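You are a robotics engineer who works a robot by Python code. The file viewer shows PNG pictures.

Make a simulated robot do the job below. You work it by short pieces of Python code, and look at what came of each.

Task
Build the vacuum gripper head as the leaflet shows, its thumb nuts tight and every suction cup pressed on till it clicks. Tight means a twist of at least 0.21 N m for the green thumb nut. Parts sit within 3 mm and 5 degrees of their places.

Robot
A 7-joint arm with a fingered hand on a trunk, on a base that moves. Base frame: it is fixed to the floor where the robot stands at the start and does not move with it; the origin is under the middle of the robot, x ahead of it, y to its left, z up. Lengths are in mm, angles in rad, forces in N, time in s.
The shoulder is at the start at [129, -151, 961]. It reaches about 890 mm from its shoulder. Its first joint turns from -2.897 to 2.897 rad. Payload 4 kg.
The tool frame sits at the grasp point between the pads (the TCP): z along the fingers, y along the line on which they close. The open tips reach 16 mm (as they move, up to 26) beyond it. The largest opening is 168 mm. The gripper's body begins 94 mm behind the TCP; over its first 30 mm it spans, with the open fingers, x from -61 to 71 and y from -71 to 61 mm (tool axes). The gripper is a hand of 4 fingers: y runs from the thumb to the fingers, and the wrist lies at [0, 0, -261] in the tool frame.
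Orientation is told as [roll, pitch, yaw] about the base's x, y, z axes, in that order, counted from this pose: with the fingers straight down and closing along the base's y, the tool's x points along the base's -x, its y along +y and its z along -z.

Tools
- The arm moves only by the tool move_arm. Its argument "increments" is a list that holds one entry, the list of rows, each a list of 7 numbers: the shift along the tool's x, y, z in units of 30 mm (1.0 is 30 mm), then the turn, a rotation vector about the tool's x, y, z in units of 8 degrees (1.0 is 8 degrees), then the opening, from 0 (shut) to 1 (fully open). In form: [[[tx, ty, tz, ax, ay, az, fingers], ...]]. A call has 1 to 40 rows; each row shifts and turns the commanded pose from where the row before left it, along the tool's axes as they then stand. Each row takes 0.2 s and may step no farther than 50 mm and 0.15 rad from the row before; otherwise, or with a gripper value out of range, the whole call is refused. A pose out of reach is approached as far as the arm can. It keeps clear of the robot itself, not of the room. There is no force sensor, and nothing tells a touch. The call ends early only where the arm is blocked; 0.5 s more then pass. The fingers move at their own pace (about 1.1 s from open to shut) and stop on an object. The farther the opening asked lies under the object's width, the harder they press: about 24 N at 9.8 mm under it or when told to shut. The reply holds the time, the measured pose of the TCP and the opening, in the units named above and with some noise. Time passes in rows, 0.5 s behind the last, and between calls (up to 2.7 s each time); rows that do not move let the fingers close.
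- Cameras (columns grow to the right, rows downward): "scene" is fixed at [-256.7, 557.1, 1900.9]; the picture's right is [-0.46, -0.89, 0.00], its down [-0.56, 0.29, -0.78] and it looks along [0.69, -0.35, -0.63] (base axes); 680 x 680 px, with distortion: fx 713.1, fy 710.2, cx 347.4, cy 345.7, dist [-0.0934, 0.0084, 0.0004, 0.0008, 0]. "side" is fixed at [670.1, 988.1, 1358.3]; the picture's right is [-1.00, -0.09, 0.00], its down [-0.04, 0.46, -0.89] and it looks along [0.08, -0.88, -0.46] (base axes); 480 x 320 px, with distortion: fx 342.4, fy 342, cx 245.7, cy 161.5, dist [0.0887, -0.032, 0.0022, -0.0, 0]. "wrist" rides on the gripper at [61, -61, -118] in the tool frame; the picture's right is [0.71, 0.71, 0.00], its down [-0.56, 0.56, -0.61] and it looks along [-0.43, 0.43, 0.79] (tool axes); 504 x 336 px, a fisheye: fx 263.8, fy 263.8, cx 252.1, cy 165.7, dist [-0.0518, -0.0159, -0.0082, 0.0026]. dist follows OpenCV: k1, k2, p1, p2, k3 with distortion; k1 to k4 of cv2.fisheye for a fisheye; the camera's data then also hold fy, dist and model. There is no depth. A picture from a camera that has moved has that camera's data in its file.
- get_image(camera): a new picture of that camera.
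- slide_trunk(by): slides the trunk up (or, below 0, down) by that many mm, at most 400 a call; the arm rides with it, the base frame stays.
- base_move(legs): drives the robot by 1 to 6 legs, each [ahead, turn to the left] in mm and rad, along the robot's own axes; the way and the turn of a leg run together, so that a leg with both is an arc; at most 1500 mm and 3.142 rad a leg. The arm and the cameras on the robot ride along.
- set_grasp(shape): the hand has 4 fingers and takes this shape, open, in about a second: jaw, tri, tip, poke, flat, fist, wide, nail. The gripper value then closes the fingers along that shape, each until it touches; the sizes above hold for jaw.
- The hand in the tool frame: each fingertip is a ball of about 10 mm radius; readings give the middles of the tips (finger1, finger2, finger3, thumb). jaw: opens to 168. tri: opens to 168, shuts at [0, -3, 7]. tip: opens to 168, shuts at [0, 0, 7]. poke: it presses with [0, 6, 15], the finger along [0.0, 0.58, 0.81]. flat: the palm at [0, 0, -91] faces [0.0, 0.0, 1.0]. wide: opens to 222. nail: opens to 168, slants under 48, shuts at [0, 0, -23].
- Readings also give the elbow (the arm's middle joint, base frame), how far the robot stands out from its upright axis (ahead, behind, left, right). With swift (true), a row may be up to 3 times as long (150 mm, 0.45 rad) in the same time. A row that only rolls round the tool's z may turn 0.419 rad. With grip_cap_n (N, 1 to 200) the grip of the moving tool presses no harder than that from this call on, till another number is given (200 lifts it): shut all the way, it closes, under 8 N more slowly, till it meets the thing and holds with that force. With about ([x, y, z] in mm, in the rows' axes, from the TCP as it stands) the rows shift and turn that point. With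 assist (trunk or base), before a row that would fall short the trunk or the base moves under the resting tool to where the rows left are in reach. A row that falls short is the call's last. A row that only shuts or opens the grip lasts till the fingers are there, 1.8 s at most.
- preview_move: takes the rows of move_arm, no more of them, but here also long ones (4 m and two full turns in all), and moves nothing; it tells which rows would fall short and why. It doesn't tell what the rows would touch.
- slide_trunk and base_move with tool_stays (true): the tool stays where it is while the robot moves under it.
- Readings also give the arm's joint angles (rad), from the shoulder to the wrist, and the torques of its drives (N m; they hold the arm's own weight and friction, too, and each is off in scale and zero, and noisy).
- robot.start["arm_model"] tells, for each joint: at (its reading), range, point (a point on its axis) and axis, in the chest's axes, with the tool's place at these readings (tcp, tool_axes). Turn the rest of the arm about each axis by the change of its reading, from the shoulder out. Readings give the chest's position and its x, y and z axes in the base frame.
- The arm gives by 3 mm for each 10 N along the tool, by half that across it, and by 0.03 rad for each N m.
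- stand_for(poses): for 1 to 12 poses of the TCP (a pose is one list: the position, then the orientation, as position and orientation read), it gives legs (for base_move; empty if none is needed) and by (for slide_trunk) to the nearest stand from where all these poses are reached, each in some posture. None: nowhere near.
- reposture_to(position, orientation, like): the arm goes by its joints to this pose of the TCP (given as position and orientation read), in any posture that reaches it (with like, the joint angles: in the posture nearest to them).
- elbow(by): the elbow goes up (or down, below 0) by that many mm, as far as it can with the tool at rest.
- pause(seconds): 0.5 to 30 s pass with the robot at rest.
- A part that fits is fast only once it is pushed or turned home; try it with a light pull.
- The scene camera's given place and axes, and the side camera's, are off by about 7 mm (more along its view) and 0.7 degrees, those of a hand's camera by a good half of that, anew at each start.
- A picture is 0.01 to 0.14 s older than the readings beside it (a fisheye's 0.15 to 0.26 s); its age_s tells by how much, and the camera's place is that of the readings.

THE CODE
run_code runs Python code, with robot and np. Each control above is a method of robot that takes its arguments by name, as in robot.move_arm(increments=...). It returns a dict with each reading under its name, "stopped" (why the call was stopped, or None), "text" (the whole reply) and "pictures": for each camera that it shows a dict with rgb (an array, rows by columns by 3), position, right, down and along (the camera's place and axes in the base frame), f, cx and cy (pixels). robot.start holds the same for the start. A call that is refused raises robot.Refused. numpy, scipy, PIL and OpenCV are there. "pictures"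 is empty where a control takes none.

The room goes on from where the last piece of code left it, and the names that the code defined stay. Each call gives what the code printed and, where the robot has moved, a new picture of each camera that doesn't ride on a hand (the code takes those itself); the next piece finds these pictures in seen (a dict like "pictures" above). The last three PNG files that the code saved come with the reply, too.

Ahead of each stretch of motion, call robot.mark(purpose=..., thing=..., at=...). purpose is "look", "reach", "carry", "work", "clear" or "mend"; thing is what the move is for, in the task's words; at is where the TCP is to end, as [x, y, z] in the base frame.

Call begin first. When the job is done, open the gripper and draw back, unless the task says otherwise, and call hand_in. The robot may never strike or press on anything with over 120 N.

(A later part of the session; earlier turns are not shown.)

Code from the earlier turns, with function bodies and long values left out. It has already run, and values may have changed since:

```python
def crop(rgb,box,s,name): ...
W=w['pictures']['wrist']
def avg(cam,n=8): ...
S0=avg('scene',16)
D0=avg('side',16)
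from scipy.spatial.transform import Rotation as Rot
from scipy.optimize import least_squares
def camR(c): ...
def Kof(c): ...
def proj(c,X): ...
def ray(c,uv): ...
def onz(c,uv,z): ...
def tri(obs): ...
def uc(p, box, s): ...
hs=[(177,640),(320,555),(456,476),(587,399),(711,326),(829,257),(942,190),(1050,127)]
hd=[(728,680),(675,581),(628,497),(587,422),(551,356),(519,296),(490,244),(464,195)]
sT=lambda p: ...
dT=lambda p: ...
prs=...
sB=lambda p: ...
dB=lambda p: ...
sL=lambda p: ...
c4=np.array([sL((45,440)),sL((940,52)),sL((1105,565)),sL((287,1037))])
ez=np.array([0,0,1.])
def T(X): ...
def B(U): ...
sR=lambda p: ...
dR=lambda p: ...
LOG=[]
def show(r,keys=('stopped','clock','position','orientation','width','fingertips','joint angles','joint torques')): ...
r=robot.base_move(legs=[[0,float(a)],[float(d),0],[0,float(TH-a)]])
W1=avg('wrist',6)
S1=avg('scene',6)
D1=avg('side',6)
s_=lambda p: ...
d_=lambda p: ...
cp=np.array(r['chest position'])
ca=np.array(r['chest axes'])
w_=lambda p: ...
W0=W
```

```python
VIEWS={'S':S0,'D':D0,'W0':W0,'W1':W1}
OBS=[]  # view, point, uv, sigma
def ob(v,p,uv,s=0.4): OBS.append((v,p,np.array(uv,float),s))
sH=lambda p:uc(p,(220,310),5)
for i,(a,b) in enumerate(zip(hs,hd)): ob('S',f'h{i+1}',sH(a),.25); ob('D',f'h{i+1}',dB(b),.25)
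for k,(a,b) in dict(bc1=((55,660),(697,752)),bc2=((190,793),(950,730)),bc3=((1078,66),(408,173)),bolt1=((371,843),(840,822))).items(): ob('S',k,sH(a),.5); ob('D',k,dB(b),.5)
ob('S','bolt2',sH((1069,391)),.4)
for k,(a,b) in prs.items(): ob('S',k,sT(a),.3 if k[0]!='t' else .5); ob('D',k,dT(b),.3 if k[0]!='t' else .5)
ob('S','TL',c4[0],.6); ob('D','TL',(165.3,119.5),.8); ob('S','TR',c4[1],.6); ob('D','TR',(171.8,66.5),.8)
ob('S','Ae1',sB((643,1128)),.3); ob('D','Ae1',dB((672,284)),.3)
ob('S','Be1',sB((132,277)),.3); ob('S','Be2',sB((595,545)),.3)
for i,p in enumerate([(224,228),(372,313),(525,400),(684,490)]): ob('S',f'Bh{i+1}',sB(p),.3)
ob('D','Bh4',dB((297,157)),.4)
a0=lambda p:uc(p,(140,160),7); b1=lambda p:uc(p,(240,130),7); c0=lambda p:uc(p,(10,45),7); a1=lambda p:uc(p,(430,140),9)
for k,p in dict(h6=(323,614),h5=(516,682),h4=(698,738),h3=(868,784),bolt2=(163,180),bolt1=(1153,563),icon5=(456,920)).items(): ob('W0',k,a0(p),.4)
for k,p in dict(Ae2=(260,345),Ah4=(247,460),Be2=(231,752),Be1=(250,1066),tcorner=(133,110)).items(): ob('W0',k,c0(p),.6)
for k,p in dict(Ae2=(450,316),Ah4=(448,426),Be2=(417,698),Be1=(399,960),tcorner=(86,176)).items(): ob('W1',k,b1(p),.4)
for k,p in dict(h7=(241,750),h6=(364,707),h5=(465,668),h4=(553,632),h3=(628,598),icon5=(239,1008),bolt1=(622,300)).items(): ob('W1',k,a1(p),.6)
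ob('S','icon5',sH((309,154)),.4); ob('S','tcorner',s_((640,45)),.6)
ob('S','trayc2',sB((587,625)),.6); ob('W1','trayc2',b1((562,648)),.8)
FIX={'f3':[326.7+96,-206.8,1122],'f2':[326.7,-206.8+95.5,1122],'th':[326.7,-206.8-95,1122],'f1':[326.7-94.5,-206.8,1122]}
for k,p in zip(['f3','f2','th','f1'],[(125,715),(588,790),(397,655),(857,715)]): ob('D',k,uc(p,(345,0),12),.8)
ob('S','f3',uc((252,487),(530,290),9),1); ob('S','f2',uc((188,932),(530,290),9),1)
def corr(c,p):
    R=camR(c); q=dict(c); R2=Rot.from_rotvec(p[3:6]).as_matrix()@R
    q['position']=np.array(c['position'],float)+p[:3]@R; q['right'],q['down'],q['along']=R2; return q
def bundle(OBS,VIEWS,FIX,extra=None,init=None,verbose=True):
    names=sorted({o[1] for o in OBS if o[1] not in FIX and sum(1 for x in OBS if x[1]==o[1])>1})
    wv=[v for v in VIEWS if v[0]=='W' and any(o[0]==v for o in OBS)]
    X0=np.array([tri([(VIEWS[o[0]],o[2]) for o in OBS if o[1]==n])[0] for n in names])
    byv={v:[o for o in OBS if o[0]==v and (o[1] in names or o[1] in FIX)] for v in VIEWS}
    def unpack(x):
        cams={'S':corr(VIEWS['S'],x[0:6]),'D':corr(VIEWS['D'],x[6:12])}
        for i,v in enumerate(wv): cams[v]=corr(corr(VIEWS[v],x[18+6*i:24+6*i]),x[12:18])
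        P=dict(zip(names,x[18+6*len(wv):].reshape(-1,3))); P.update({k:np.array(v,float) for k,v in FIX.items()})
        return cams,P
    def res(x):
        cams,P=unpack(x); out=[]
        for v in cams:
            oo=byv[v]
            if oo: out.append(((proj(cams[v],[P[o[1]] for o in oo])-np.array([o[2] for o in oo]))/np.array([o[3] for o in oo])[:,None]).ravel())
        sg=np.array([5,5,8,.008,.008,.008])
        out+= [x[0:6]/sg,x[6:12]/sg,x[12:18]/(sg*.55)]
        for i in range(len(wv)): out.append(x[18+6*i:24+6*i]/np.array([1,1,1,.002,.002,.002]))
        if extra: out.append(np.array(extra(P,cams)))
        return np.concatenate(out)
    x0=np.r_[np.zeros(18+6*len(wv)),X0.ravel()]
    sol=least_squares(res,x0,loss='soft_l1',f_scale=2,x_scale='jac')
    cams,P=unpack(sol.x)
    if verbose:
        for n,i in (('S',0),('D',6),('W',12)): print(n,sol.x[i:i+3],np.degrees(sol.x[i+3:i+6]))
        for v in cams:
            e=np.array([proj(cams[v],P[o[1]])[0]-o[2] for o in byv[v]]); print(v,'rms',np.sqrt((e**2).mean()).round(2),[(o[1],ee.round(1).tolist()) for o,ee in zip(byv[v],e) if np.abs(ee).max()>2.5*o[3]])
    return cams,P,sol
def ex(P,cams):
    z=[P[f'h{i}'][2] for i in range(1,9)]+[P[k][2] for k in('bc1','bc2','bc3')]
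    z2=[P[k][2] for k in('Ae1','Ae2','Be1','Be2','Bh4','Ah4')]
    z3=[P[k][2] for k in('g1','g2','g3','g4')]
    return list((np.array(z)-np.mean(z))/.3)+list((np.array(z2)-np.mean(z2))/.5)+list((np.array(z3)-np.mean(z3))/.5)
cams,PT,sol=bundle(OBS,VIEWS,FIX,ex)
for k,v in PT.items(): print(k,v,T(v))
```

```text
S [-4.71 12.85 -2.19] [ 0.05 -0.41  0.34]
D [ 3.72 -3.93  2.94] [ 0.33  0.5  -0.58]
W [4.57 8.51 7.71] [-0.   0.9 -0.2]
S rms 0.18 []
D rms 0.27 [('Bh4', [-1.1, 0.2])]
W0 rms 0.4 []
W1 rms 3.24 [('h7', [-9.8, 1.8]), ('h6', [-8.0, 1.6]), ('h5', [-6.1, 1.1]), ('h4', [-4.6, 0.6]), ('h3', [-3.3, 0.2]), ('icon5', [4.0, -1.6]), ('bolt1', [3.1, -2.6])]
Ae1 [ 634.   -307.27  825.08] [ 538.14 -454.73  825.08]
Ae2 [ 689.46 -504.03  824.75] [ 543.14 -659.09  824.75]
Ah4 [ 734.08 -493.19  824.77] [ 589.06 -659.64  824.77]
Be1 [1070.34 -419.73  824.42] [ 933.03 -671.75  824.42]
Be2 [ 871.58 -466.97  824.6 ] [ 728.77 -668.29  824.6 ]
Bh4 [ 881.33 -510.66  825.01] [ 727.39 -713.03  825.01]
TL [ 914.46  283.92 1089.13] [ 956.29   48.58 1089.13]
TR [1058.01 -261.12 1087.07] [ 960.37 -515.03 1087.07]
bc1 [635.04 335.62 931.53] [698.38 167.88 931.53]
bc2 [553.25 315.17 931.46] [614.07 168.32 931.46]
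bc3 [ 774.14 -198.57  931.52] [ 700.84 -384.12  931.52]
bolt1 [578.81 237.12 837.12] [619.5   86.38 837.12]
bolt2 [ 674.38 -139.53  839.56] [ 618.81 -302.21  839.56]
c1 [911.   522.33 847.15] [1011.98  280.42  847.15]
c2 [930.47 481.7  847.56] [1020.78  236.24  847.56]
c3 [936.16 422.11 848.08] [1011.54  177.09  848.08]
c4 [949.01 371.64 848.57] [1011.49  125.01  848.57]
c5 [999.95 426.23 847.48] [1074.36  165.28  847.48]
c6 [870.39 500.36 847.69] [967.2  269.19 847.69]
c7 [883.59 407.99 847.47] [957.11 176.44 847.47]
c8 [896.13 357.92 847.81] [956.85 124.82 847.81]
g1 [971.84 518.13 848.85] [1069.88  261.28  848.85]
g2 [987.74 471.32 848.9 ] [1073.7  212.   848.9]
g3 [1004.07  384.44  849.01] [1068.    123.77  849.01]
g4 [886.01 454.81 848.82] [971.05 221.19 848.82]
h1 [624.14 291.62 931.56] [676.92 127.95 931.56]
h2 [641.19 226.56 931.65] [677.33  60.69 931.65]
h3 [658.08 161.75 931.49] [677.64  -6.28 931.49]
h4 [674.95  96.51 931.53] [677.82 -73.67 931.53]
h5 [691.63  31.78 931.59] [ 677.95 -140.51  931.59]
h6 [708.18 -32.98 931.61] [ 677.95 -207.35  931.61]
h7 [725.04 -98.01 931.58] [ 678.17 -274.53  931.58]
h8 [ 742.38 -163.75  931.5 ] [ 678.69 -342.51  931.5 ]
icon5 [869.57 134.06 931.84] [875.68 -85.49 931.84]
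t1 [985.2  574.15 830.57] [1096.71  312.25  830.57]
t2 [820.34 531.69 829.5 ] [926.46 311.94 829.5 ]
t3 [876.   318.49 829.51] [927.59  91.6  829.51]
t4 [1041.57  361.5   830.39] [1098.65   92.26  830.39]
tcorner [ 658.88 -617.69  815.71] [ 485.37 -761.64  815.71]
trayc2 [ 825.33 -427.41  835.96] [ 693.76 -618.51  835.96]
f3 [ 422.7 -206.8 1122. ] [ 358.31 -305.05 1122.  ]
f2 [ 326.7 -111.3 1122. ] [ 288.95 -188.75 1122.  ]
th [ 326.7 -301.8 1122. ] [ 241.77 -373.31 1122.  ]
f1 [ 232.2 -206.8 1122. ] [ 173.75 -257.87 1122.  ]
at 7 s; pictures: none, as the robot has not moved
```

```python
OBS=[(v,('h%d'%(int(p[1])-1) if v=='W1' and p[0]=='h' else p),uv,s) for v,p,uv,s in OBS]
cams,PT,sol=bundle(OBS,VIEWS,FIX,ex)
for k,v in PT.items(): print(k,v,T(v))
```

```text
S [-3.59  4.5  -4.42] [ 0.51 -0.32  0.5 ]
D [-0.79  1.63  1.27] [ 0.26  0.22 -0.16]
W [-1.24  0.72  4.26] [0.32 0.02 0.21]
S rms 0.13 []
D rms 0.18 []
W0 rms 0.15 []
W1 rms 0.25 []
Ae1 [ 630.74 -303.68  825.17] [ 535.87 -450.44  825.17]
Ae2 [ 681.36 -499.84  825.19] [ 536.33 -653.02  825.19]
Ah4 [ 725.79 -488.14  825.25] [ 582.28 -652.69  825.25]
Be1 [1060.47 -410.12  825.13] [ 925.85 -660.    825.13]
Be2 [ 864.11 -459.35  825.15] [ 723.41 -659.06  825.15]
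Bh4 [ 875.49 -503.5   825.26] [ 723.51 -704.65  825.26]
TL [ 916.4   285.78 1083.93] [ 958.62   49.9  1083.93]
TR [1059.   -259.01 1081.61] [ 961.85 -513.23 1081.61]
bc1 [634.77 337.21 927.9 ] [698.51 169.49 927.9 ]
bc2 [552.88 316.24 927.87] [613.97 169.45 927.87]
bc3 [ 773.59 -197.07  927.9 ] [ 700.68 -382.53  927.9 ]
bolt1 [575.04 239.52 835.18] [616.45  89.63 835.18]
bolt2 [ 674.79 -139.55  834.14] [ 619.2  -302.33  834.14]
c1 [910.13 525.7  842.09] [1011.97  283.9   842.09]
c2 [929.6  485.01 842.37] [1020.76  239.66  842.37]
c3 [935.34 425.24 842.81] [1011.53  180.33  842.81]
c4 [948.21 374.67 843.23] [1011.46  128.15  843.23]
c5 [998.96 429.63 841.99] [1074.24  168.82  841.99]
c6 [869.63 503.51 842.72] [967.25 272.43 842.72]
c7 [882.86 410.88 842.4 ] [957.11 179.42 842.4 ]
c8 [895.39 360.7  842.68] [956.83 127.7  842.68]
g1 [970.83 521.68 843.56] [1069.79  264.98  843.56]
g2 [986.7  474.84 843.57] [1073.56  215.66  843.57]
g3 [1003.01  387.81  843.65] [1067.81  127.31  843.65]
g4 [885.37 457.78 843.57] [971.16 224.23 843.57]
h1 [623.86 292.98 927.94] [676.98 129.34 927.94]
h2 [640.96 227.77 928.03] [677.4   61.92 928.03]
h3 [657.67 163.15 927.95] [677.59  -4.82 927.95]
h4 [674.7   97.7  927.95] [677.88 -72.45 927.95]
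h5 [691.57  32.72 927.95] [ 678.12 -139.58  927.95]
h6 [708.41 -32.39 927.9 ] [ 678.32 -206.84  927.9 ]
h7 [725.26 -97.37 927.89] [ 678.55 -273.97  927.89]
h8 [ 741.93 -162.5   927.9 ] [ 678.56 -341.2   927.9 ]
icon5 [864.57 137.41 930.88] [871.66 -81.01 930.88]
t1 [983.75 577.97 825.51] [1096.25  316.31  825.51]
t2 [819.42 534.8  824.76] [926.35 315.18 824.76]
t3 [875.07 321.13 824.51] [927.34  94.39 824.51]
t4 [1040.31  364.92  824.75] [1098.28   95.89  824.75]
tcorner [ 655.12 -614.15  813.11] [ 482.6  -757.28  813.11]
trayc2 [ 817.5  -419.65  837.31] [ 688.09 -609.06  837.31]
f3 [ 422.7 -206.8 1122. ] [ 358.31 -305.05 1122.  ]
f2 [ 326.7 -111.3 1122. ] [ 288.95 -188.75 1122.  ]
th [ 326.7 -301.8 1122. ] [ 241.77 -373.31 1122.  ]
f1 [ 232.2 -206.8 1122. ] [ 173.75 -257.87 1122.  ]
at 7 s; pictures: none, as the robot has not moved
```

```python
TH=0.2537; eu=np.array([np.cos(TH),np.sin(TH),0]); ev=np.array([-np.sin(TH),np.cos(TH),0]); RT=np.array([eu,ev,ez])
robot.mark(purpose='reach',thing='brass stem',at=[float(x) for x in B([575,-560,1187])])
r=robot.slide_trunk(by=60); LOG.append(r); show(r)
r=robot.base_move(legs=[[0,0.5],[40,float(TH+0.643-0.5)]]); LOG.append(r)
print(r['text'])
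W2=avg('wrist',6); print(W2['position'])
crop(W2['rgb'],(0,0,504,336),3,'a.png')
```

```text
stopped: None; clock: 8.8; position: [430.6, -641.9, 1186.4]; orientation: [0.0, 0.0, -0.641]; width: 167.9; fingertips: [[92.2, 0.2, 7.5], [0.2, 93.3, 7.0], [-94.0, -0.3, 7.4], [0.0, -92.7, 6.3]]; joint angles: [1.14, -0.862, -0.4, 1.775, -0.002, 1.766, -1.847]; joint torques: [-0.75, 0.49, -2.66, -6.95, 0.02, 0.07, -0.02]
clock: 11.9
position: [700.8, -398.6, 1186.4]
orientation: [0.0, 0.001, 0.252]
width: 167.9
shape: jaw
fingertips: [[92.2, 0.2, 7.5], [0.2, 93.3, 7.0], [-94.0, -0.3, 7.4], [0.0, -92.7, 6.3]]
joint angles: [1.138, -0.86, -0.4, 1.775, -0.002, 1.766, -1.847]
joint torques: [-0.11, -0.46, -3.3, -6.47, 0.05, -0.09, -0.06]
elbow: [425.8, -389.3, 1354.8]
trunk travel left (down, up): [-585.0, 5.0]
robot x, y, heading: [333.3, -280.0, 0.252]
stands out: [432.0, 255.0, 267.0, 312.0]
chest position: [332.8, -279.9, 1102.0]
chest axes: [[0.9682, 0.2502, 0.0001], [-0.2502, 0.9682, 0.0002], [-0.0001, -0.0002, 1.0]]
[ 655.2 -472.9 1305.6]
at 12 s; pictures: scene, side, a.png
```

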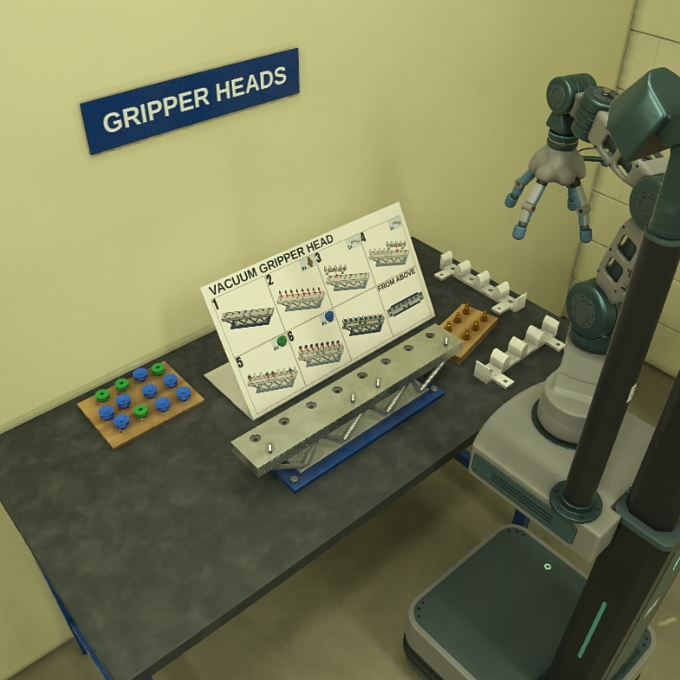

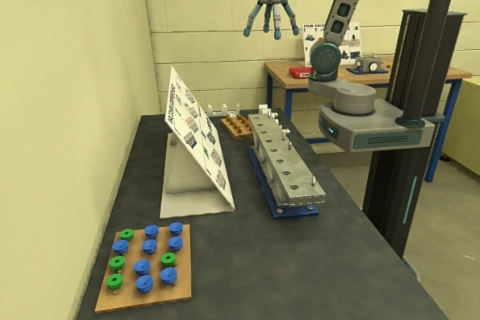

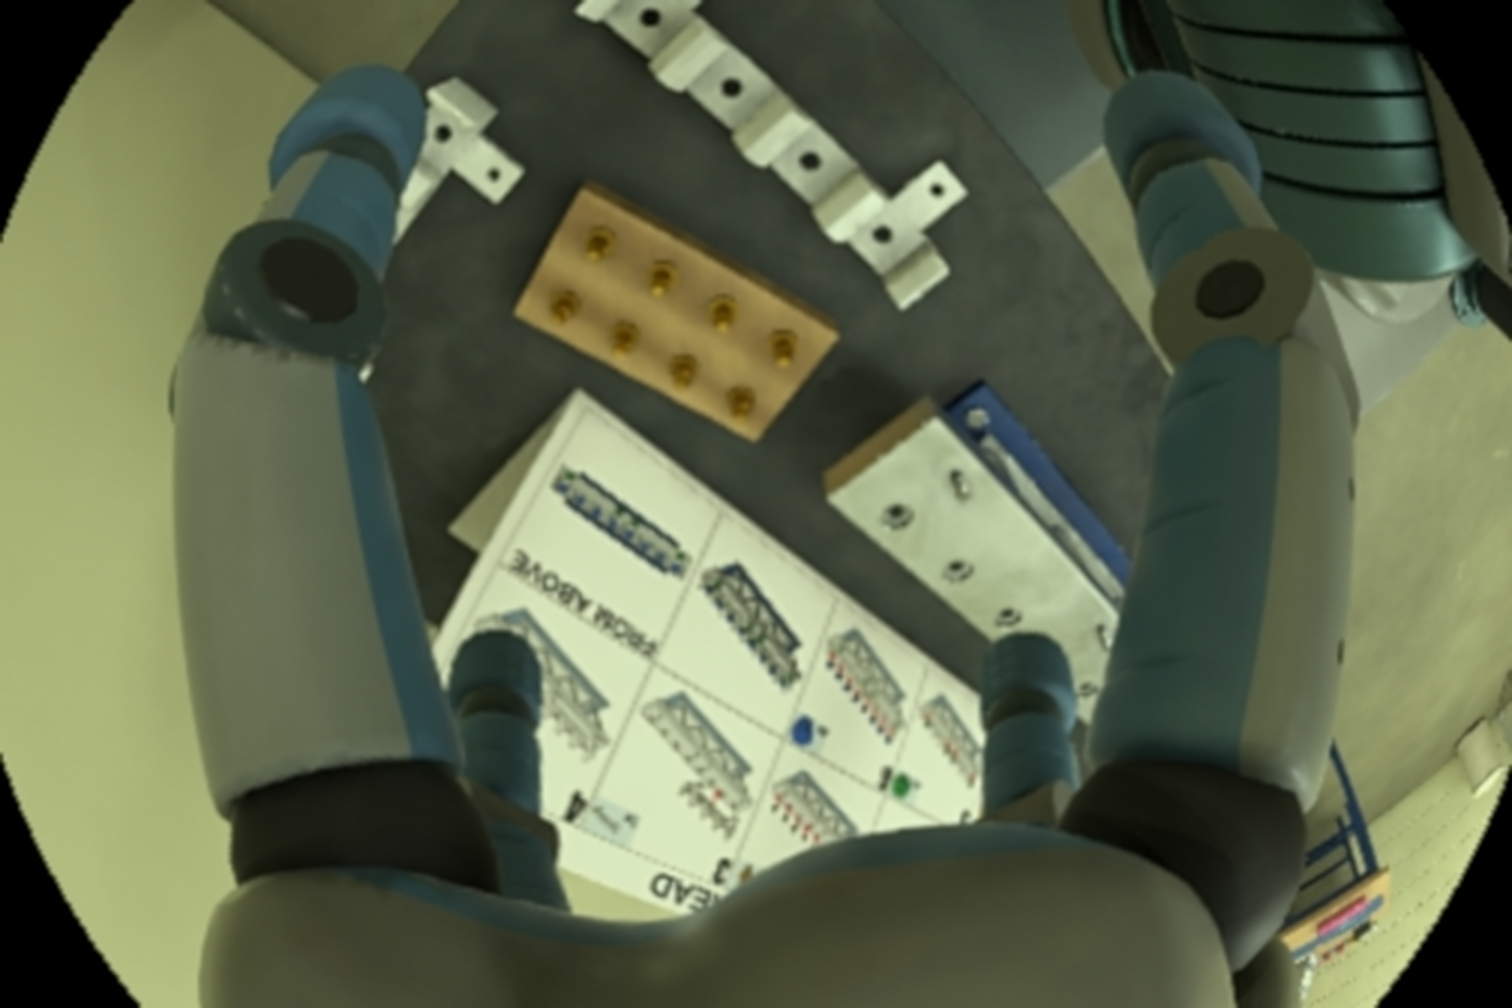

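```python
W2=avg('wrist',12); S2=avg('scene',12); D2=avg('side',12)
crop(W2['rgb'],(130,0,330,155),7,'a.png')
crop(W2['rgb'],(250,120,390,280),7,'b.png')
crop(S2['rgb'],(435,295,505,370),16,'c.png')
```

```text
at 12 s; pictures: a.png, b.png, c.png
```

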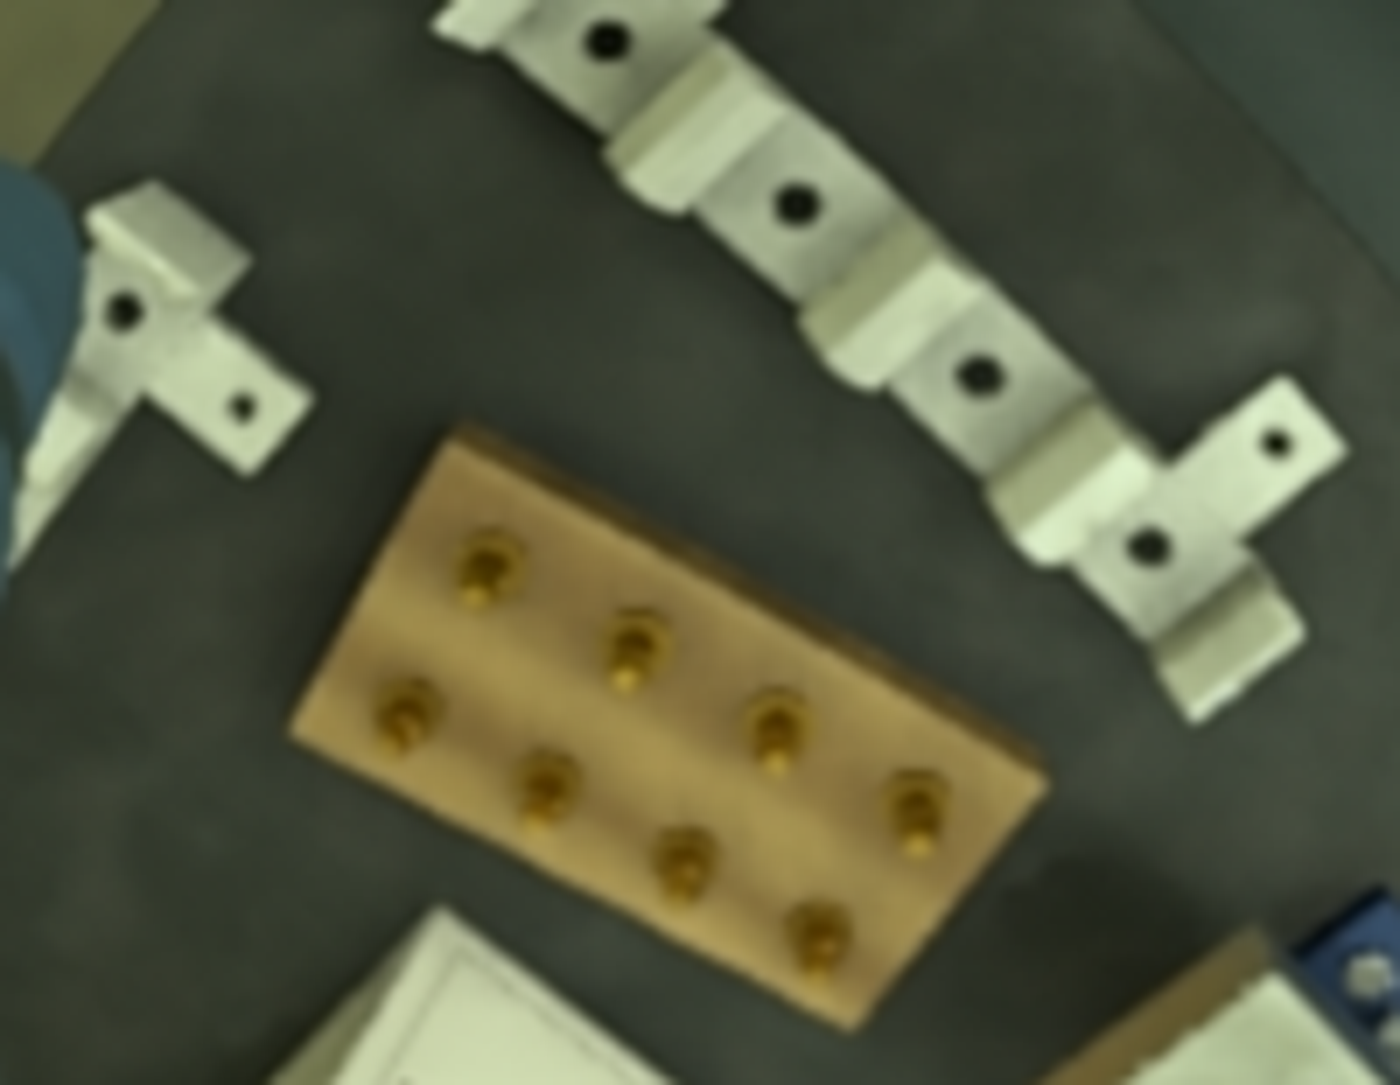

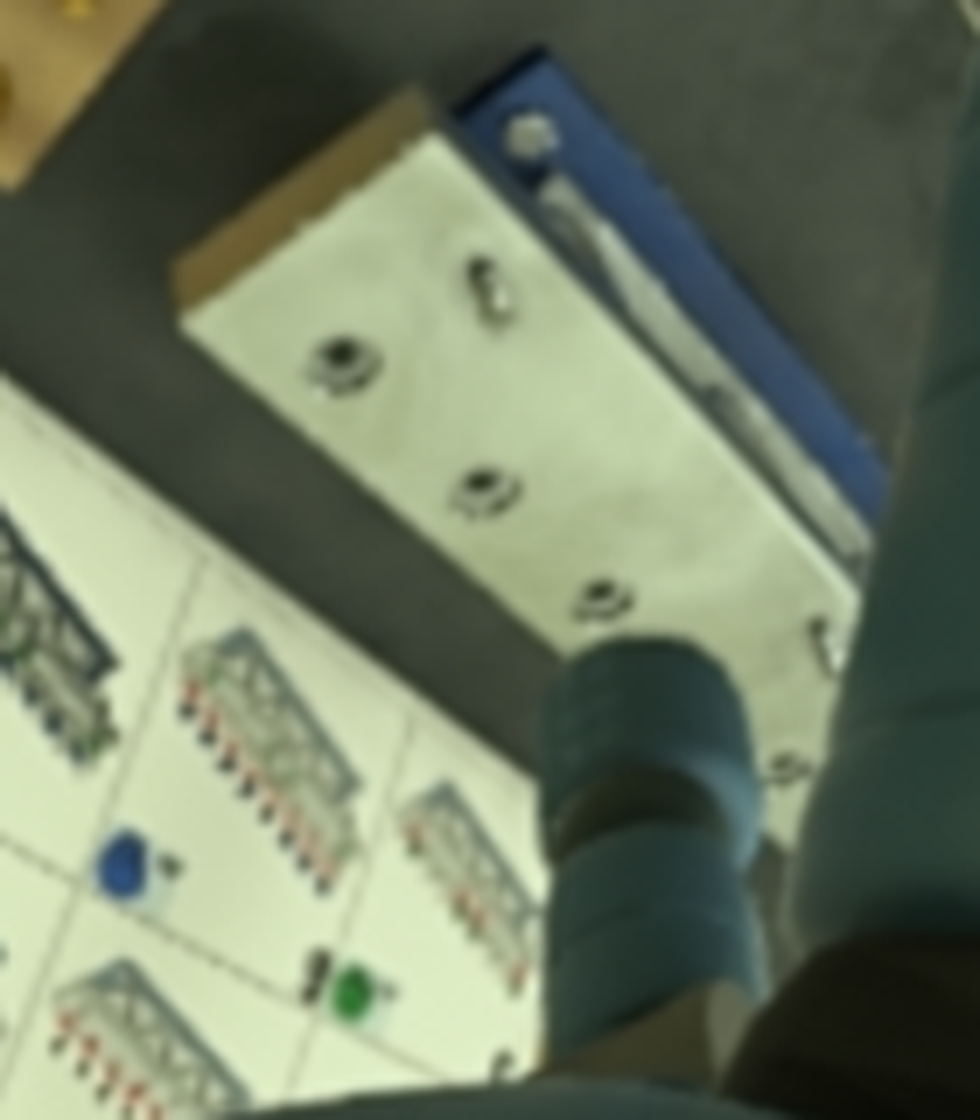

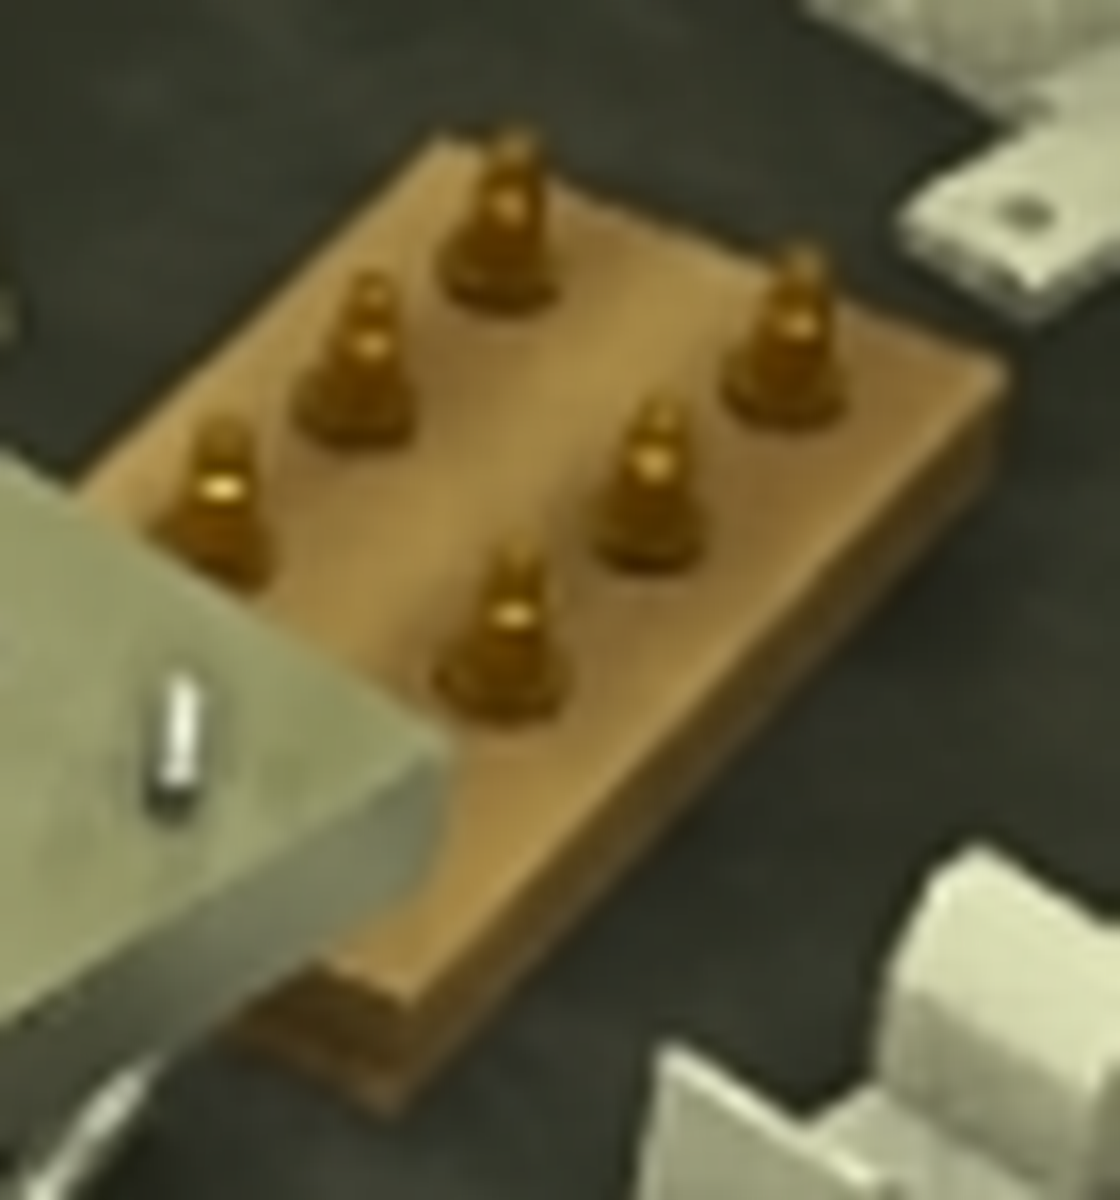

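```python
VIEWS['W2']=W2
a2=lambda p:uc(p,(130,0),7); b2=lambda p:uc(p,(250,120),7); sC=lambda p:uc(p,(435,295),16)
def blob(c,uv,rad=4,dark=True,it=3):
    g=c['f64'].mean(2) if 'f64' in c else c['rgb'].mean(2)
    uv=np.array(uv,float)
    for i in range(it):
        x0,y0=int(round(uv[0])),int(round(uv[1])); R=int(rad+2)
        ys,xs=np.mgrid[max(0,y0-R):y0+R+1,max(0,x0-R):x0+R+1]; p=g[ys,xs]; d=np.hypot(xs-uv[0],ys-uv[1])
        bg=np.median(p[(d>rad-.5)&(d<rad+1.5)]); w=(bg-p) if dark else (p-bg); w=np.clip(w-0.25*w[d<rad].max(),0,None)*(d<rad)
        uv=np.array([(w*xs).sum(),(w*ys).sum()])/w.sum()
    return uv
for k,p,rad in [('Ah4',(607,41),5),('Ah3',(797,205),5),('Ah2',(980,376),5),('Ah1',(1149,547),5),('Ae1',(1276,443),4),('Bh4',(123,312),4),('Be2',(242,408),4)]:
    ob('W2',k,blob(W2,a2(p),rad),.3)
for k,p in dict(trayc2=(452,440),trayc1=(288,735),trayc3=(1049,785),LBR=(440,906)).items(): ob('W2',k,a2(p),.5)
ob('S','trayc1',sC((442,138)),.5); ob('S','trayc3',sC((408,1003)),.5); ob('S','LBR',c4[2],.6)
for k,p in dict(h8=(343,367),h7=(484,493),h6=(602,602),h4=(785,770),bolt2=(531,135),bc3=(181,322),bc4=(434,132),icon5=(351,993)).items(): ob('W2',k,b2(p),.4)
ob('S','bc4',sC((450,745)),.7)
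ob('W1','Ah3',b1((651,406)),.4); ob('W1','Ah2',b1((843,385)),.4)
# stem tips
for k,a,b in [('sF1',(517,143),(398,742)),('sF2',(372,288),(538,818)),('sF3',(223,428),(679,893)),('sN1',(806,257),(477,595)),('sN2',(664,405),(626,678)),('sN3',(519,550),(776,760))]:
    ob('S',k,sC(a),.5); ob('W2',k,a2(b),.5)
cams,PT,sol=bundle(OBS,VIEWS,FIX,ex)
for k,v in PT.items():
    if k[0] in 'hsAB' or 'tray' in k or k[:2] in('bc','LB'): print(k,T(v))
print('collars',T(onz(cams['W2'],[a2(p) for p in [(406,710),(547,783),(685,858),(820,932),(491,562),(637,641),(779,720),(917,799)]],839)))
robot.mark(purpose='reach',thing='brass stem',at=[float(x) for x in B([712,-580,860])])
r=robot.set_grasp(shape='tip'); LOG.append(r); show(r)
W3=avg('wrist',8); S3=avg('scene',8); D3=avg('side',8)
crop(W3['rgb'],(0,0,504,336),3,'a.png'); crop(S3['rgb'],(480,120,620,270),8,'b.png')
```

```text
S [-4.51  3.22 -2.92] [ 0.59 -0.39  0.55]
D [-0.17  2.21  3.57] [ 0.23  0.17 -0.08]
W [-1.32  0.24  4.45] [0.29 0.01 0.27]
S rms 0.17 []
D rms 0.18 []
W0 rms 0.17 []
W1 rms 0.26 []
W2 rms 0.13 []
Ae1 [ 532.71 -452.23  825.16]
Ae2 [ 533.   -654.16  825.19]
Ah2 [ 578.55 -519.61  825.21]
Ah3 [ 578.48 -586.82  825.47]
Ah4 [ 578.47 -653.6   825.29]
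Be1 [ 921.03 -662.12  825.13]
Be2 [ 719.58 -660.68  825.17]
Bh4 [ 719.31 -706.63  825.21]
LBR [ 807.44 -516.3   821.85]
bc1 [697.81 166.61 927.63]
bc2 [613.47 166.81 927.6 ]
bc3 [ 697.82 -384.56  927.63]
bc4 [ 614.51 -383.68  926.14]
h1 [676.19 126.57 927.67]
h2 [676.34  59.25 927.76]
h3 [676.28  -7.42 927.67]
h4 [676.31 -75.02 927.64]
h5 [ 676.32 -142.02  927.68]
h6 [ 676.4  -209.23  927.62]
h7 [ 676.37 -276.28  927.62]
h8 [ 676.23 -343.25  927.69]
sF1 [ 750.38 -565.93  865.14]
sF2 [ 742.41 -522.78  863.17]
sF3 [ 733.28 -479.24  863.01]
sN1 [ 702.59 -577.22  865.43]
sN2 [ 693.98 -533.31  864.14]
sN3 [ 684.11 -489.11  864.53]
trayc1 [ 783.55 -588.71  838.59]
trayc2 [ 683.88 -609.31  838.29]
trayc3 [ 644.36 -422.84  839.3 ]
collars [[ 753.87 -567.38  839.  ]
 [ 743.82 -522.89  839.  ]
 [ 734.42 -478.32  839.  ]
 [ 724.82 -433.5   839.  ]
 [ 703.39 -578.07  839.  ]
 [ 693.69 -533.51  839.  ]
 [ 684.02 -489.46  839.  ]
 [ 674.27 -445.14  839.  ]]
stopped: None; clock: 12.8; position: [700.7, -398.8, 1186.4]; orientation: [0.0, 0.001, 0.25]; width: 167.9; fingertips: [[120.8, -0.4, -9.4], [0.2, 93.3, 7.0], [-120.6, 1.1, -10.5], [0.0, -92.7, 6.3]]; joint angles: [1.138, -0.86, -0.4, 1.775, -0.002, 1.766, -1.847]; joint torques: [-0.18, 0.12, -2.91, -6.69, -0.06, 0.0, 0.01]
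at 13 s; pictures: scene, side, a.png, b.png
```

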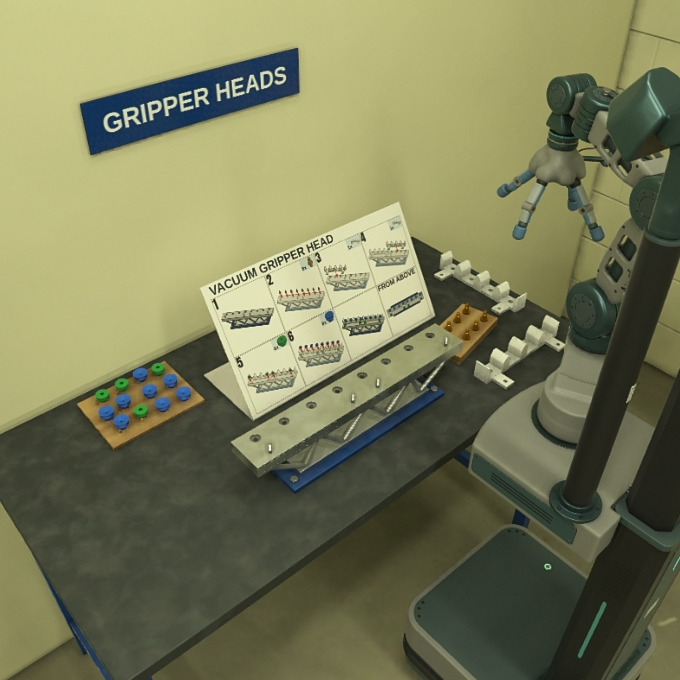

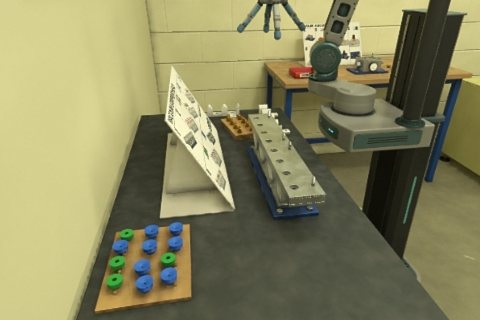

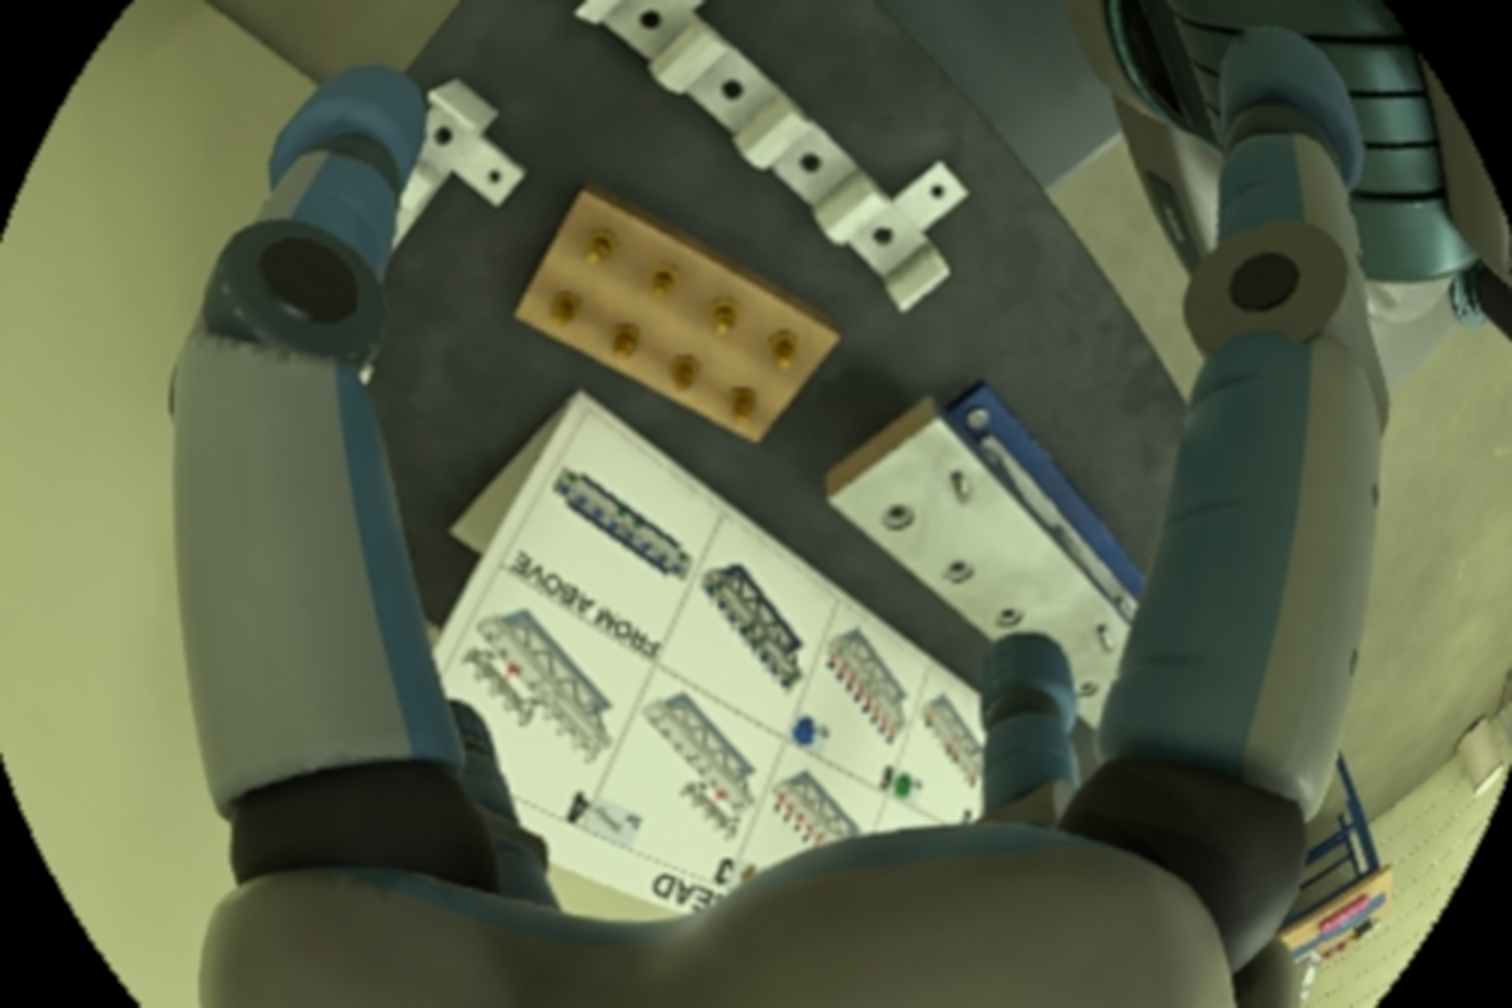

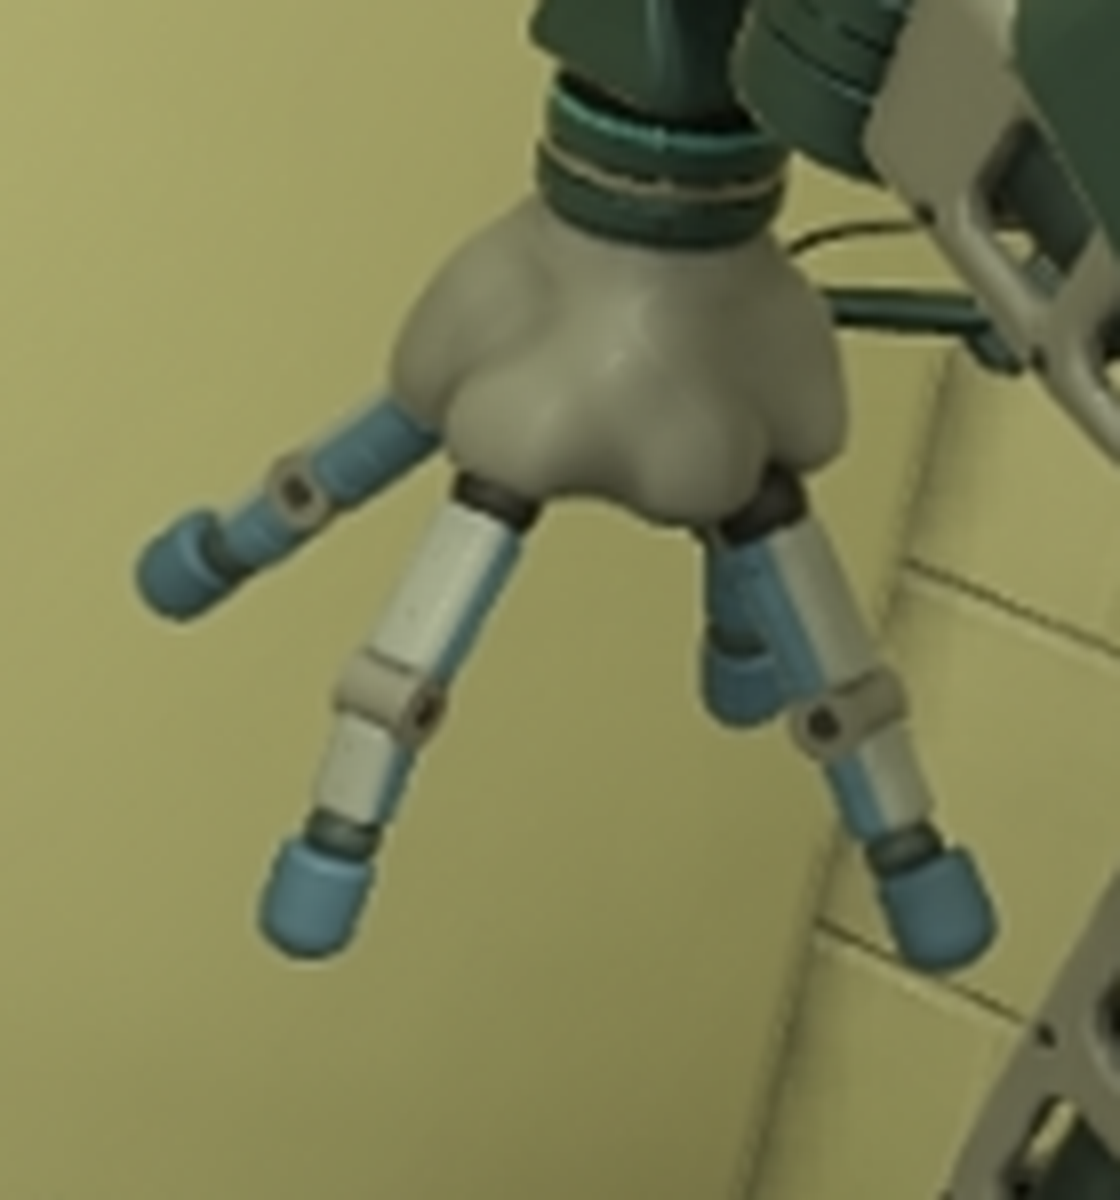

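```python
Sc,Dc,Wc=cams['S'],cams['D'],cams['W2']
for a,b in [((415,963),(1197,722)),((568,863),(1040,562)),((712,770),(870,385)),((850,678),(680,205))]:
    X,e=tri([(Sc,sB(a)),(Wc,a2(b))]); print(T(X),e)
print('A base',T(onz(Wc,[a2(p) for p in [(1283,376),(1349,448),(1240,540),(1165,465),(690,210),(790,105),(885,385),(985,280),(1075,570)]],825)))
print('A end',T(onz(Sc,[sB(p) for p in [(392,1083),(495,1150),(650,1193)]],815)))
print('stud',[T(tri([(Sc,sH(a)),(Dc,dB(b))])[0]) for a,b in [((251,712),(862,667)),((665,459),(697,413)),((790,382),(655,348)),((1130,175),(553,190))]])
print('stud top',T(tri([(Sc,sH((1133,134))),(Wc,b2((497,320)))])[0]),T(tri([(Sc,sH((251,672))),(Dc,dB((869,606)))])[0]))
print('leaf',T(tri([(Sc,c4[3]),(Dc,dB((318,828)))])[0]),T(PT['TL']),T(PT['TR']),T(PT['LBR']))
AM=robot.start['arm_model']
def fk(q,cp,ca):
    M=np.eye(4)
    for i in range(7):
        a=np.array(AM['axis'][i]); a/=np.linalg.norm(a); p=np.array(AM['point'][i]); R=Rot.from_rotvec(a*(q[i]-AM['at'][i])).as_matrix()
        A=np.eye(4); A[:3,:3]=R; A[:3,3]=p-R@p; M=M@A
    p=M[:3,:3]@np.array(AM['tcp'])+M[:3,3]; R=M[:3,:3]@np.array(AM['tool_axes']).T
    ca=np.array(ca); return np.array(cp)+ca.T@p, ca.T@R
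R0=np.diag([-1.,1,-1])
def Rof(o): return Rot.from_euler('xyz',o).as_matrix()@R0
def Ry(psi): return Rof([0,0,psi+TH])
for x in LOG:
    p,R=fk(x['joint angles'],x['chest position'],x['chest axes']); print(p-np.array(x['position']),Rot.from_matrix(R@Rof(x['orientation']).T).as_rotvec()*1000)
for x,w in ((robot.start,W0),(LOG[0],W1),(LOG[2],W2),(LOG[3],W3)):
    Rn=Rof(x['orientation']); print(Rn.T@(w['position']-np.array(x['position'])), (camR(w)@Rn).ravel().round(4).tolist())
```

```text
[ 596.67 -420.28  863.41] [array([-0.08, -0.05]), array([ 0.05, -0.1 ])]
[ 595.02 -483.55  867.43] [array([-0.47, -0.27]), array([ 0.29, -0.61])]
[ 592.37 -546.19  870.29] [array([-0.36, -0.18]), array([ 0.22, -0.48])]
[ 590.58 -609.86  873.04] [array([-0.22, -0.09]), array([ 0.13, -0.31])]
A base [[ 518.34 -465.92  825.  ]
 [ 517.71 -438.06  825.  ]
 [ 558.49 -437.19  825.  ]
 [ 559.57 -467.66  825.  ]
 [ 598.44 -605.46  825.  ]
 [ 560.14 -607.55  825.  ]
 [ 598.24 -535.14  825.  ]
 [ 559.05 -538.36  825.  ]
 [ 598.32 -461.22  825.  ]]
A end [[ 598.94 -422.56  815.  ]
 [ 560.91 -422.89  815.  ]
 [ 520.4  -442.14  815.  ]]
stud [array([629.55, 127.25, 928.17]), array([629.94, -75.2 , 928.01]), array([ 630.02, -142.73,  927.94]), array([ 630.1 , -345.1 ,  927.35])]
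stud top [ 630.12 -343.83  950.79] [628.44 126.29 950.71]
leaf [804.82  46.31 824.18] [ 957.32   46.25 1082.94] [ 958.58 -516.3  1080.56] [ 807.44 -516.3   821.85]
[ 0.41 -0.05  0.79] [ 1.28  0.99 -3.16]
[-0.63 -0.91  0.59] [-0.54  0.09 -0.92]
[0.19 0.17 1.38] [ 0.05 -1.41  0.97]
[0.17 0.07 1.39] [-0.16 -1.34  1.83]
[  63.77  -63.23 -119.3 ] [0.7087, 0.7055, -0.0002, -0.5573, 0.5596, -0.6135, -0.4327, 0.4349, 0.7897]
[  59.42  -62.17 -118.6 ] [0.7057, 0.7085, -0.001, -0.5593, 0.5562, -0.6146, -0.4349, 0.4343, 0.7888]
[  62.8   -60.58 -119.14] [0.7071, 0.7071, 0.001, -0.5574, 0.5582, -0.6146, -0.4351, 0.434, 0.7889]
[  62.78  -60.68 -119.14] [0.708, 0.7062, 0.0012, -0.5565, 0.5591, -0.6146, -0.4347, 0.4345, 0.7889]
at 13 s; pictures: none, as the robot has not moved
```

```python
def seg(a,b,r,n=8): return [(*(np.array(a,float)+(np.array(b,float)-np.array(a,float))*t),r) for t in np.linspace(0,1,n)]
def hand_pts(w,shape='tip'):
    pts=[]; t=w/2+10
    def fing(d):
        d=np.array(d,float); k=max(56,t*0.55+28)
        return seg(d*47+[0,0,-91],d*k+[0,0,-40],13,4)+seg(d*k+[0,0,-40],d*(t+4)+[0,0,-10],11,4)+seg(d*(t+2)+[0,0,-8],d*(t+2)+[0,0,5],12,2)
    for s in(1,-1):
        pts+=fing([0,s,0])
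        pts+=seg([s*47,0,-91],[s*121,0,-10],13) if shape=='tip' else fing([s,0,0])
        pts+=[(s*38,0,-115,27),(0,s*38,-115,27)]
    pts+=[(63,-63,-130,22),(0,0,-170,45),(0,0,-220,50),(0,0,-270,65)]
    return np.array(pts)
def dbox(P,lo,hi):
    d=np.maximum(np.maximum(np.array(lo)-P,P-np.array(hi)),0); return np.linalg.norm(d,axis=1)
def dcyl(P,c,r,z0,z1):
    a=np.maximum(np.hypot(P[:,0]-c[0],P[:,1]-c[1])-r,0); b=np.maximum(np.maximum(z0-P[:,2],P[:,2]-z1),0); return np.hypot(a,b)
def dleaf(P):
    a=np.array([805,822.]); b=np.array([958,1083.]); q=P[:,[0,2]]; t=np.clip(((q-a)@(b-a))/((b-a)@(b-a)),0,1); d=np.linalg.norm(q-(a+t[:,None]*(b-a)),axis=1)
    return np.hypot(d,np.maximum(np.maximum(-517-P[:,1],P[:,1]-47),0))
HV=126.5-67.12*np.arange(8); HU=676.3; SU=630.1; ZB=927.7
def barboxes(c,ang,z0):
    # c: centre of the hole line, ang: direction of the bar's axis (0 = along v, ears toward -u)
    def f(P):
        q=P-np.array([c[0],c[1],z0]); ca,sa=np.cos(ang),np.sin(ang); q=np.c_[q[:,0]*ca+q[:,1]*sa,-q[:,0]*sa+q[:,1]*ca,q[:,2]]
        ds=[dbox(q,(-19.5,-134,0),(19.5,134,10))]
        for v in(-100.7,100.7): ds.append(dbox(q,(-60.5,v-14,0),(0,v+14,10)))
        for v in(-134.2,-67.1,0,67.1,134.2):
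            for hw,zt in((12,30),(8,41),(3,49)): ds.append(dbox(q,(-19.5,max(v-hw,-134),0),(19.5,min(v+hw,134),zt)))
        return np.min(ds,axis=0)
    return f
OBST={'beam':lambda P:dbox(P,(613.5,-385,910),(698,167,928)),'truss':lambda P:dbox(P,(625,-345,815),(690,130,910)),'plate':lambda P:dbox(P,(605,-318,815),(707,103,836)),'leaf':dleaf,
 'barA':barboxes((578.5,-553),0,815),'barB':barboxes((820,-707.3),-np.pi/2,815),'wall':lambda P:1140-P[:,0]}
for i in(0,3,4,7): OBST[f'stud{i}']=(lambda P,i=i:dcyl(P,(SU,HV[i]),3.5,928,951))
def Rt(psi,tilt=None):
    R=Rof([0,0,psi]); return R if tilt is None else Rot.from_rotvec(tilt).as_matrix()@R
def clear(U,psi,w,shape='tip',skip=(),tilt=None):
    h=hand_pts(w,shape); P=np.array(U,float)+h[:,:3]@Rt(psi,tilt).T
    d={k:(f(P)-h[:,3]).min() for k,f in OBST.items() if k not in skip}; k=min(d,key=d.get); return round(d[k]),k
ST={'F1':(753.4,-567.2),'F2':(743.8,-522.9),'F3':(734.3,-478.4),'F4':(724.8,-433.7),'N1':(703.3,-578),'N2':(693.7,-533.6),'N3':(684,-489.3),'N4':(674.3,-445)}
angs=range(-170,-79,10)
for k,c in ST.items(): print(k,[(a,)+clear((*c,862),np.radians(a),34) for a in angs])
for i in (0,1,3,4,6,7): print(i,[(a,)+clear((HU,HV[i],950),np.radians(a),30,skip=('beam',)) for a in angs])
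```

```text
F1 [(-170, 20, 'leaf'), (-160, 3, 'leaf'), (-150, -6, 'leaf'), (-140, -10, 'leaf'), (-130, -10, 'leaf'), (-120, 5, 'leaf'), (-110, 12, 'barB'), (-100, 6, 'barB'), (-90, -5, 'barB'), (-80, 7, 'barB')]
F2 [(-170, -8, 'leaf'), (-160, -7, 'leaf'), (-150, -12, 'leaf'), (-140, -11, 'leaf'), (-130, -2, 'leaf'), (-120, 13, 'leaf'), (-110, 29, 'leaf'), (-100, 34, 'barB'), (-90, 32, 'barB'), (-80, 33, 'leaf')]
F3 [(-170, -11, 'leaf'), (-160, -10, 'leaf'), (-150, -9, 'leaf'), (-140, -7, 'leaf'), (-130, 6, 'leaf'), (-120, 21, 'leaf'), (-110, 38, 'leaf'), (-100, 39, 'beam'), (-90, 24, 'beam'), (-80, 9, 'beam')]
F4 [(-170, -6, 'leaf'), (-160, -9, 'leaf'), (-150, -10, 'beam'), (-140, -5, 'beam'), (-130, 2, 'beam'), (-120, 9, 'beam'), (-110, 18, 'beam'), (-100, 26, 'beam'), (-90, 14, 'beam'), (-80, -1, 'beam')]
N1 [(-170, 7, 'barA'), (-160, -5, 'barA'), (-150, 4, 'barA'), (-140, 18, 'barA'), (-130, 19, 'barA'), (-120, 31, 'barB'), (-110, 12, 'barB'), (-100, -4, 'barB'), (-90, 4, 'barB'), (-80, 13, 'barB')]
N2 [(-170, -5, 'barA'), (-160, 8, 'barA'), (-150, 11, 'barA'), (-140, -3, 'barA'), (-130, 7, 'barA'), (-120, 26, 'barA'), (-110, 40, 'barB'), (-100, 25, 'barB'), (-90, 21, 'barB'), (-80, 31, 'barB')]
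N3 [(-170, 10, 'barA'), (-160, 8, 'barA'), (-150, -5, 'barA'), (-140, 1, 'barA'), (-130, 15, 'barA'), (-120, 22, 'barA'), (-110, 13, 'beam'), (-100, 3, 'beam'), (-90, 2, 'beam'), (-80, 3, 'beam')]
N4 [(-170, -5, 'beam'), (-160, -5, 'barA'), (-150, 1, 'beam'), (-140, 6, 'beam'), (-130, 2, 'barA'), (-120, -2, 'beam'), (-110, -11, 'beam'), (-100, -13, 'beam'), (-90, -13, 'beam'), (-80, -13, 'beam')]
0 [(-170, 23, 'truss'), (-160, 23, 'truss'), (-150, 23, 'truss'), (-140, 20, 'stud0'), (-130, 15, 'stud0'), (-120, 11, 'stud0'), (-110, 7, 'stud0'), (-100, 5, 'stud0'), (-90, 4, 'stud0'), (-80, 5, 'stud0')]
1 [(-170, 23, 'truss'), (-160, 23, 'truss'), (-150, 23, 'truss'), (-140, 23, 'truss'), (-130, 23, 'truss'), (-120, 18, 'stud3'), (-110, 7, 'stud3'), (-100, 14, 'stud3'), (-90, 23, 'truss'), (-80, 23, 'truss')]
3 [(-170, 23, 'truss'), (-160, 23, 'truss'), (-150, 23, 'truss'), (-140, 20, 'stud3'), (-130, 15, 'stud3'), (-120, 11, 'stud3'), (-110, 7, 'stud3'), (-100, 5, 'stud3'), (-90, 4, 'stud3'), (-80, 5, 'stud3')]
4 [(-170, 23, 'truss'), (-160, 23, 'truss'), (-150, 23, 'truss'), (-140, 20, 'stud4'), (-130, 15, 'stud4'), (-120, 11, 'stud4'), (-110, 7, 'stud4'), (-100, 5, 'stud4'), (-90, 4, 'stud4'), (-80, 5, 'stud4')]
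6 [(-170, 23, 'truss'), (-160, 23, 'truss'), (-150, 23, 'truss'), (-140, 23, 'truss'), (-130, 21, 'stud7'), (-120, 20, 'stud7'), (-110, 23, 'truss'), (-100, 23, 'truss'), (-90, 23, 'truss'), (-80, 14, 'stud4')]
7 [(-170, 23, 'truss'), (-160, 23, 'truss'), (-150, 23, 'truss'), (-140, 20, 'stud7'), (-130, 15, 'stud7'), (-120, 11, 'stud7'), (-110, 7, 'stud7'), (-100, 5, 'stud7'), (-90, 4, 'stud7'), (-80, 5, 'stud7')]
at 13 s; pictures: none, as the robot has not moved
```

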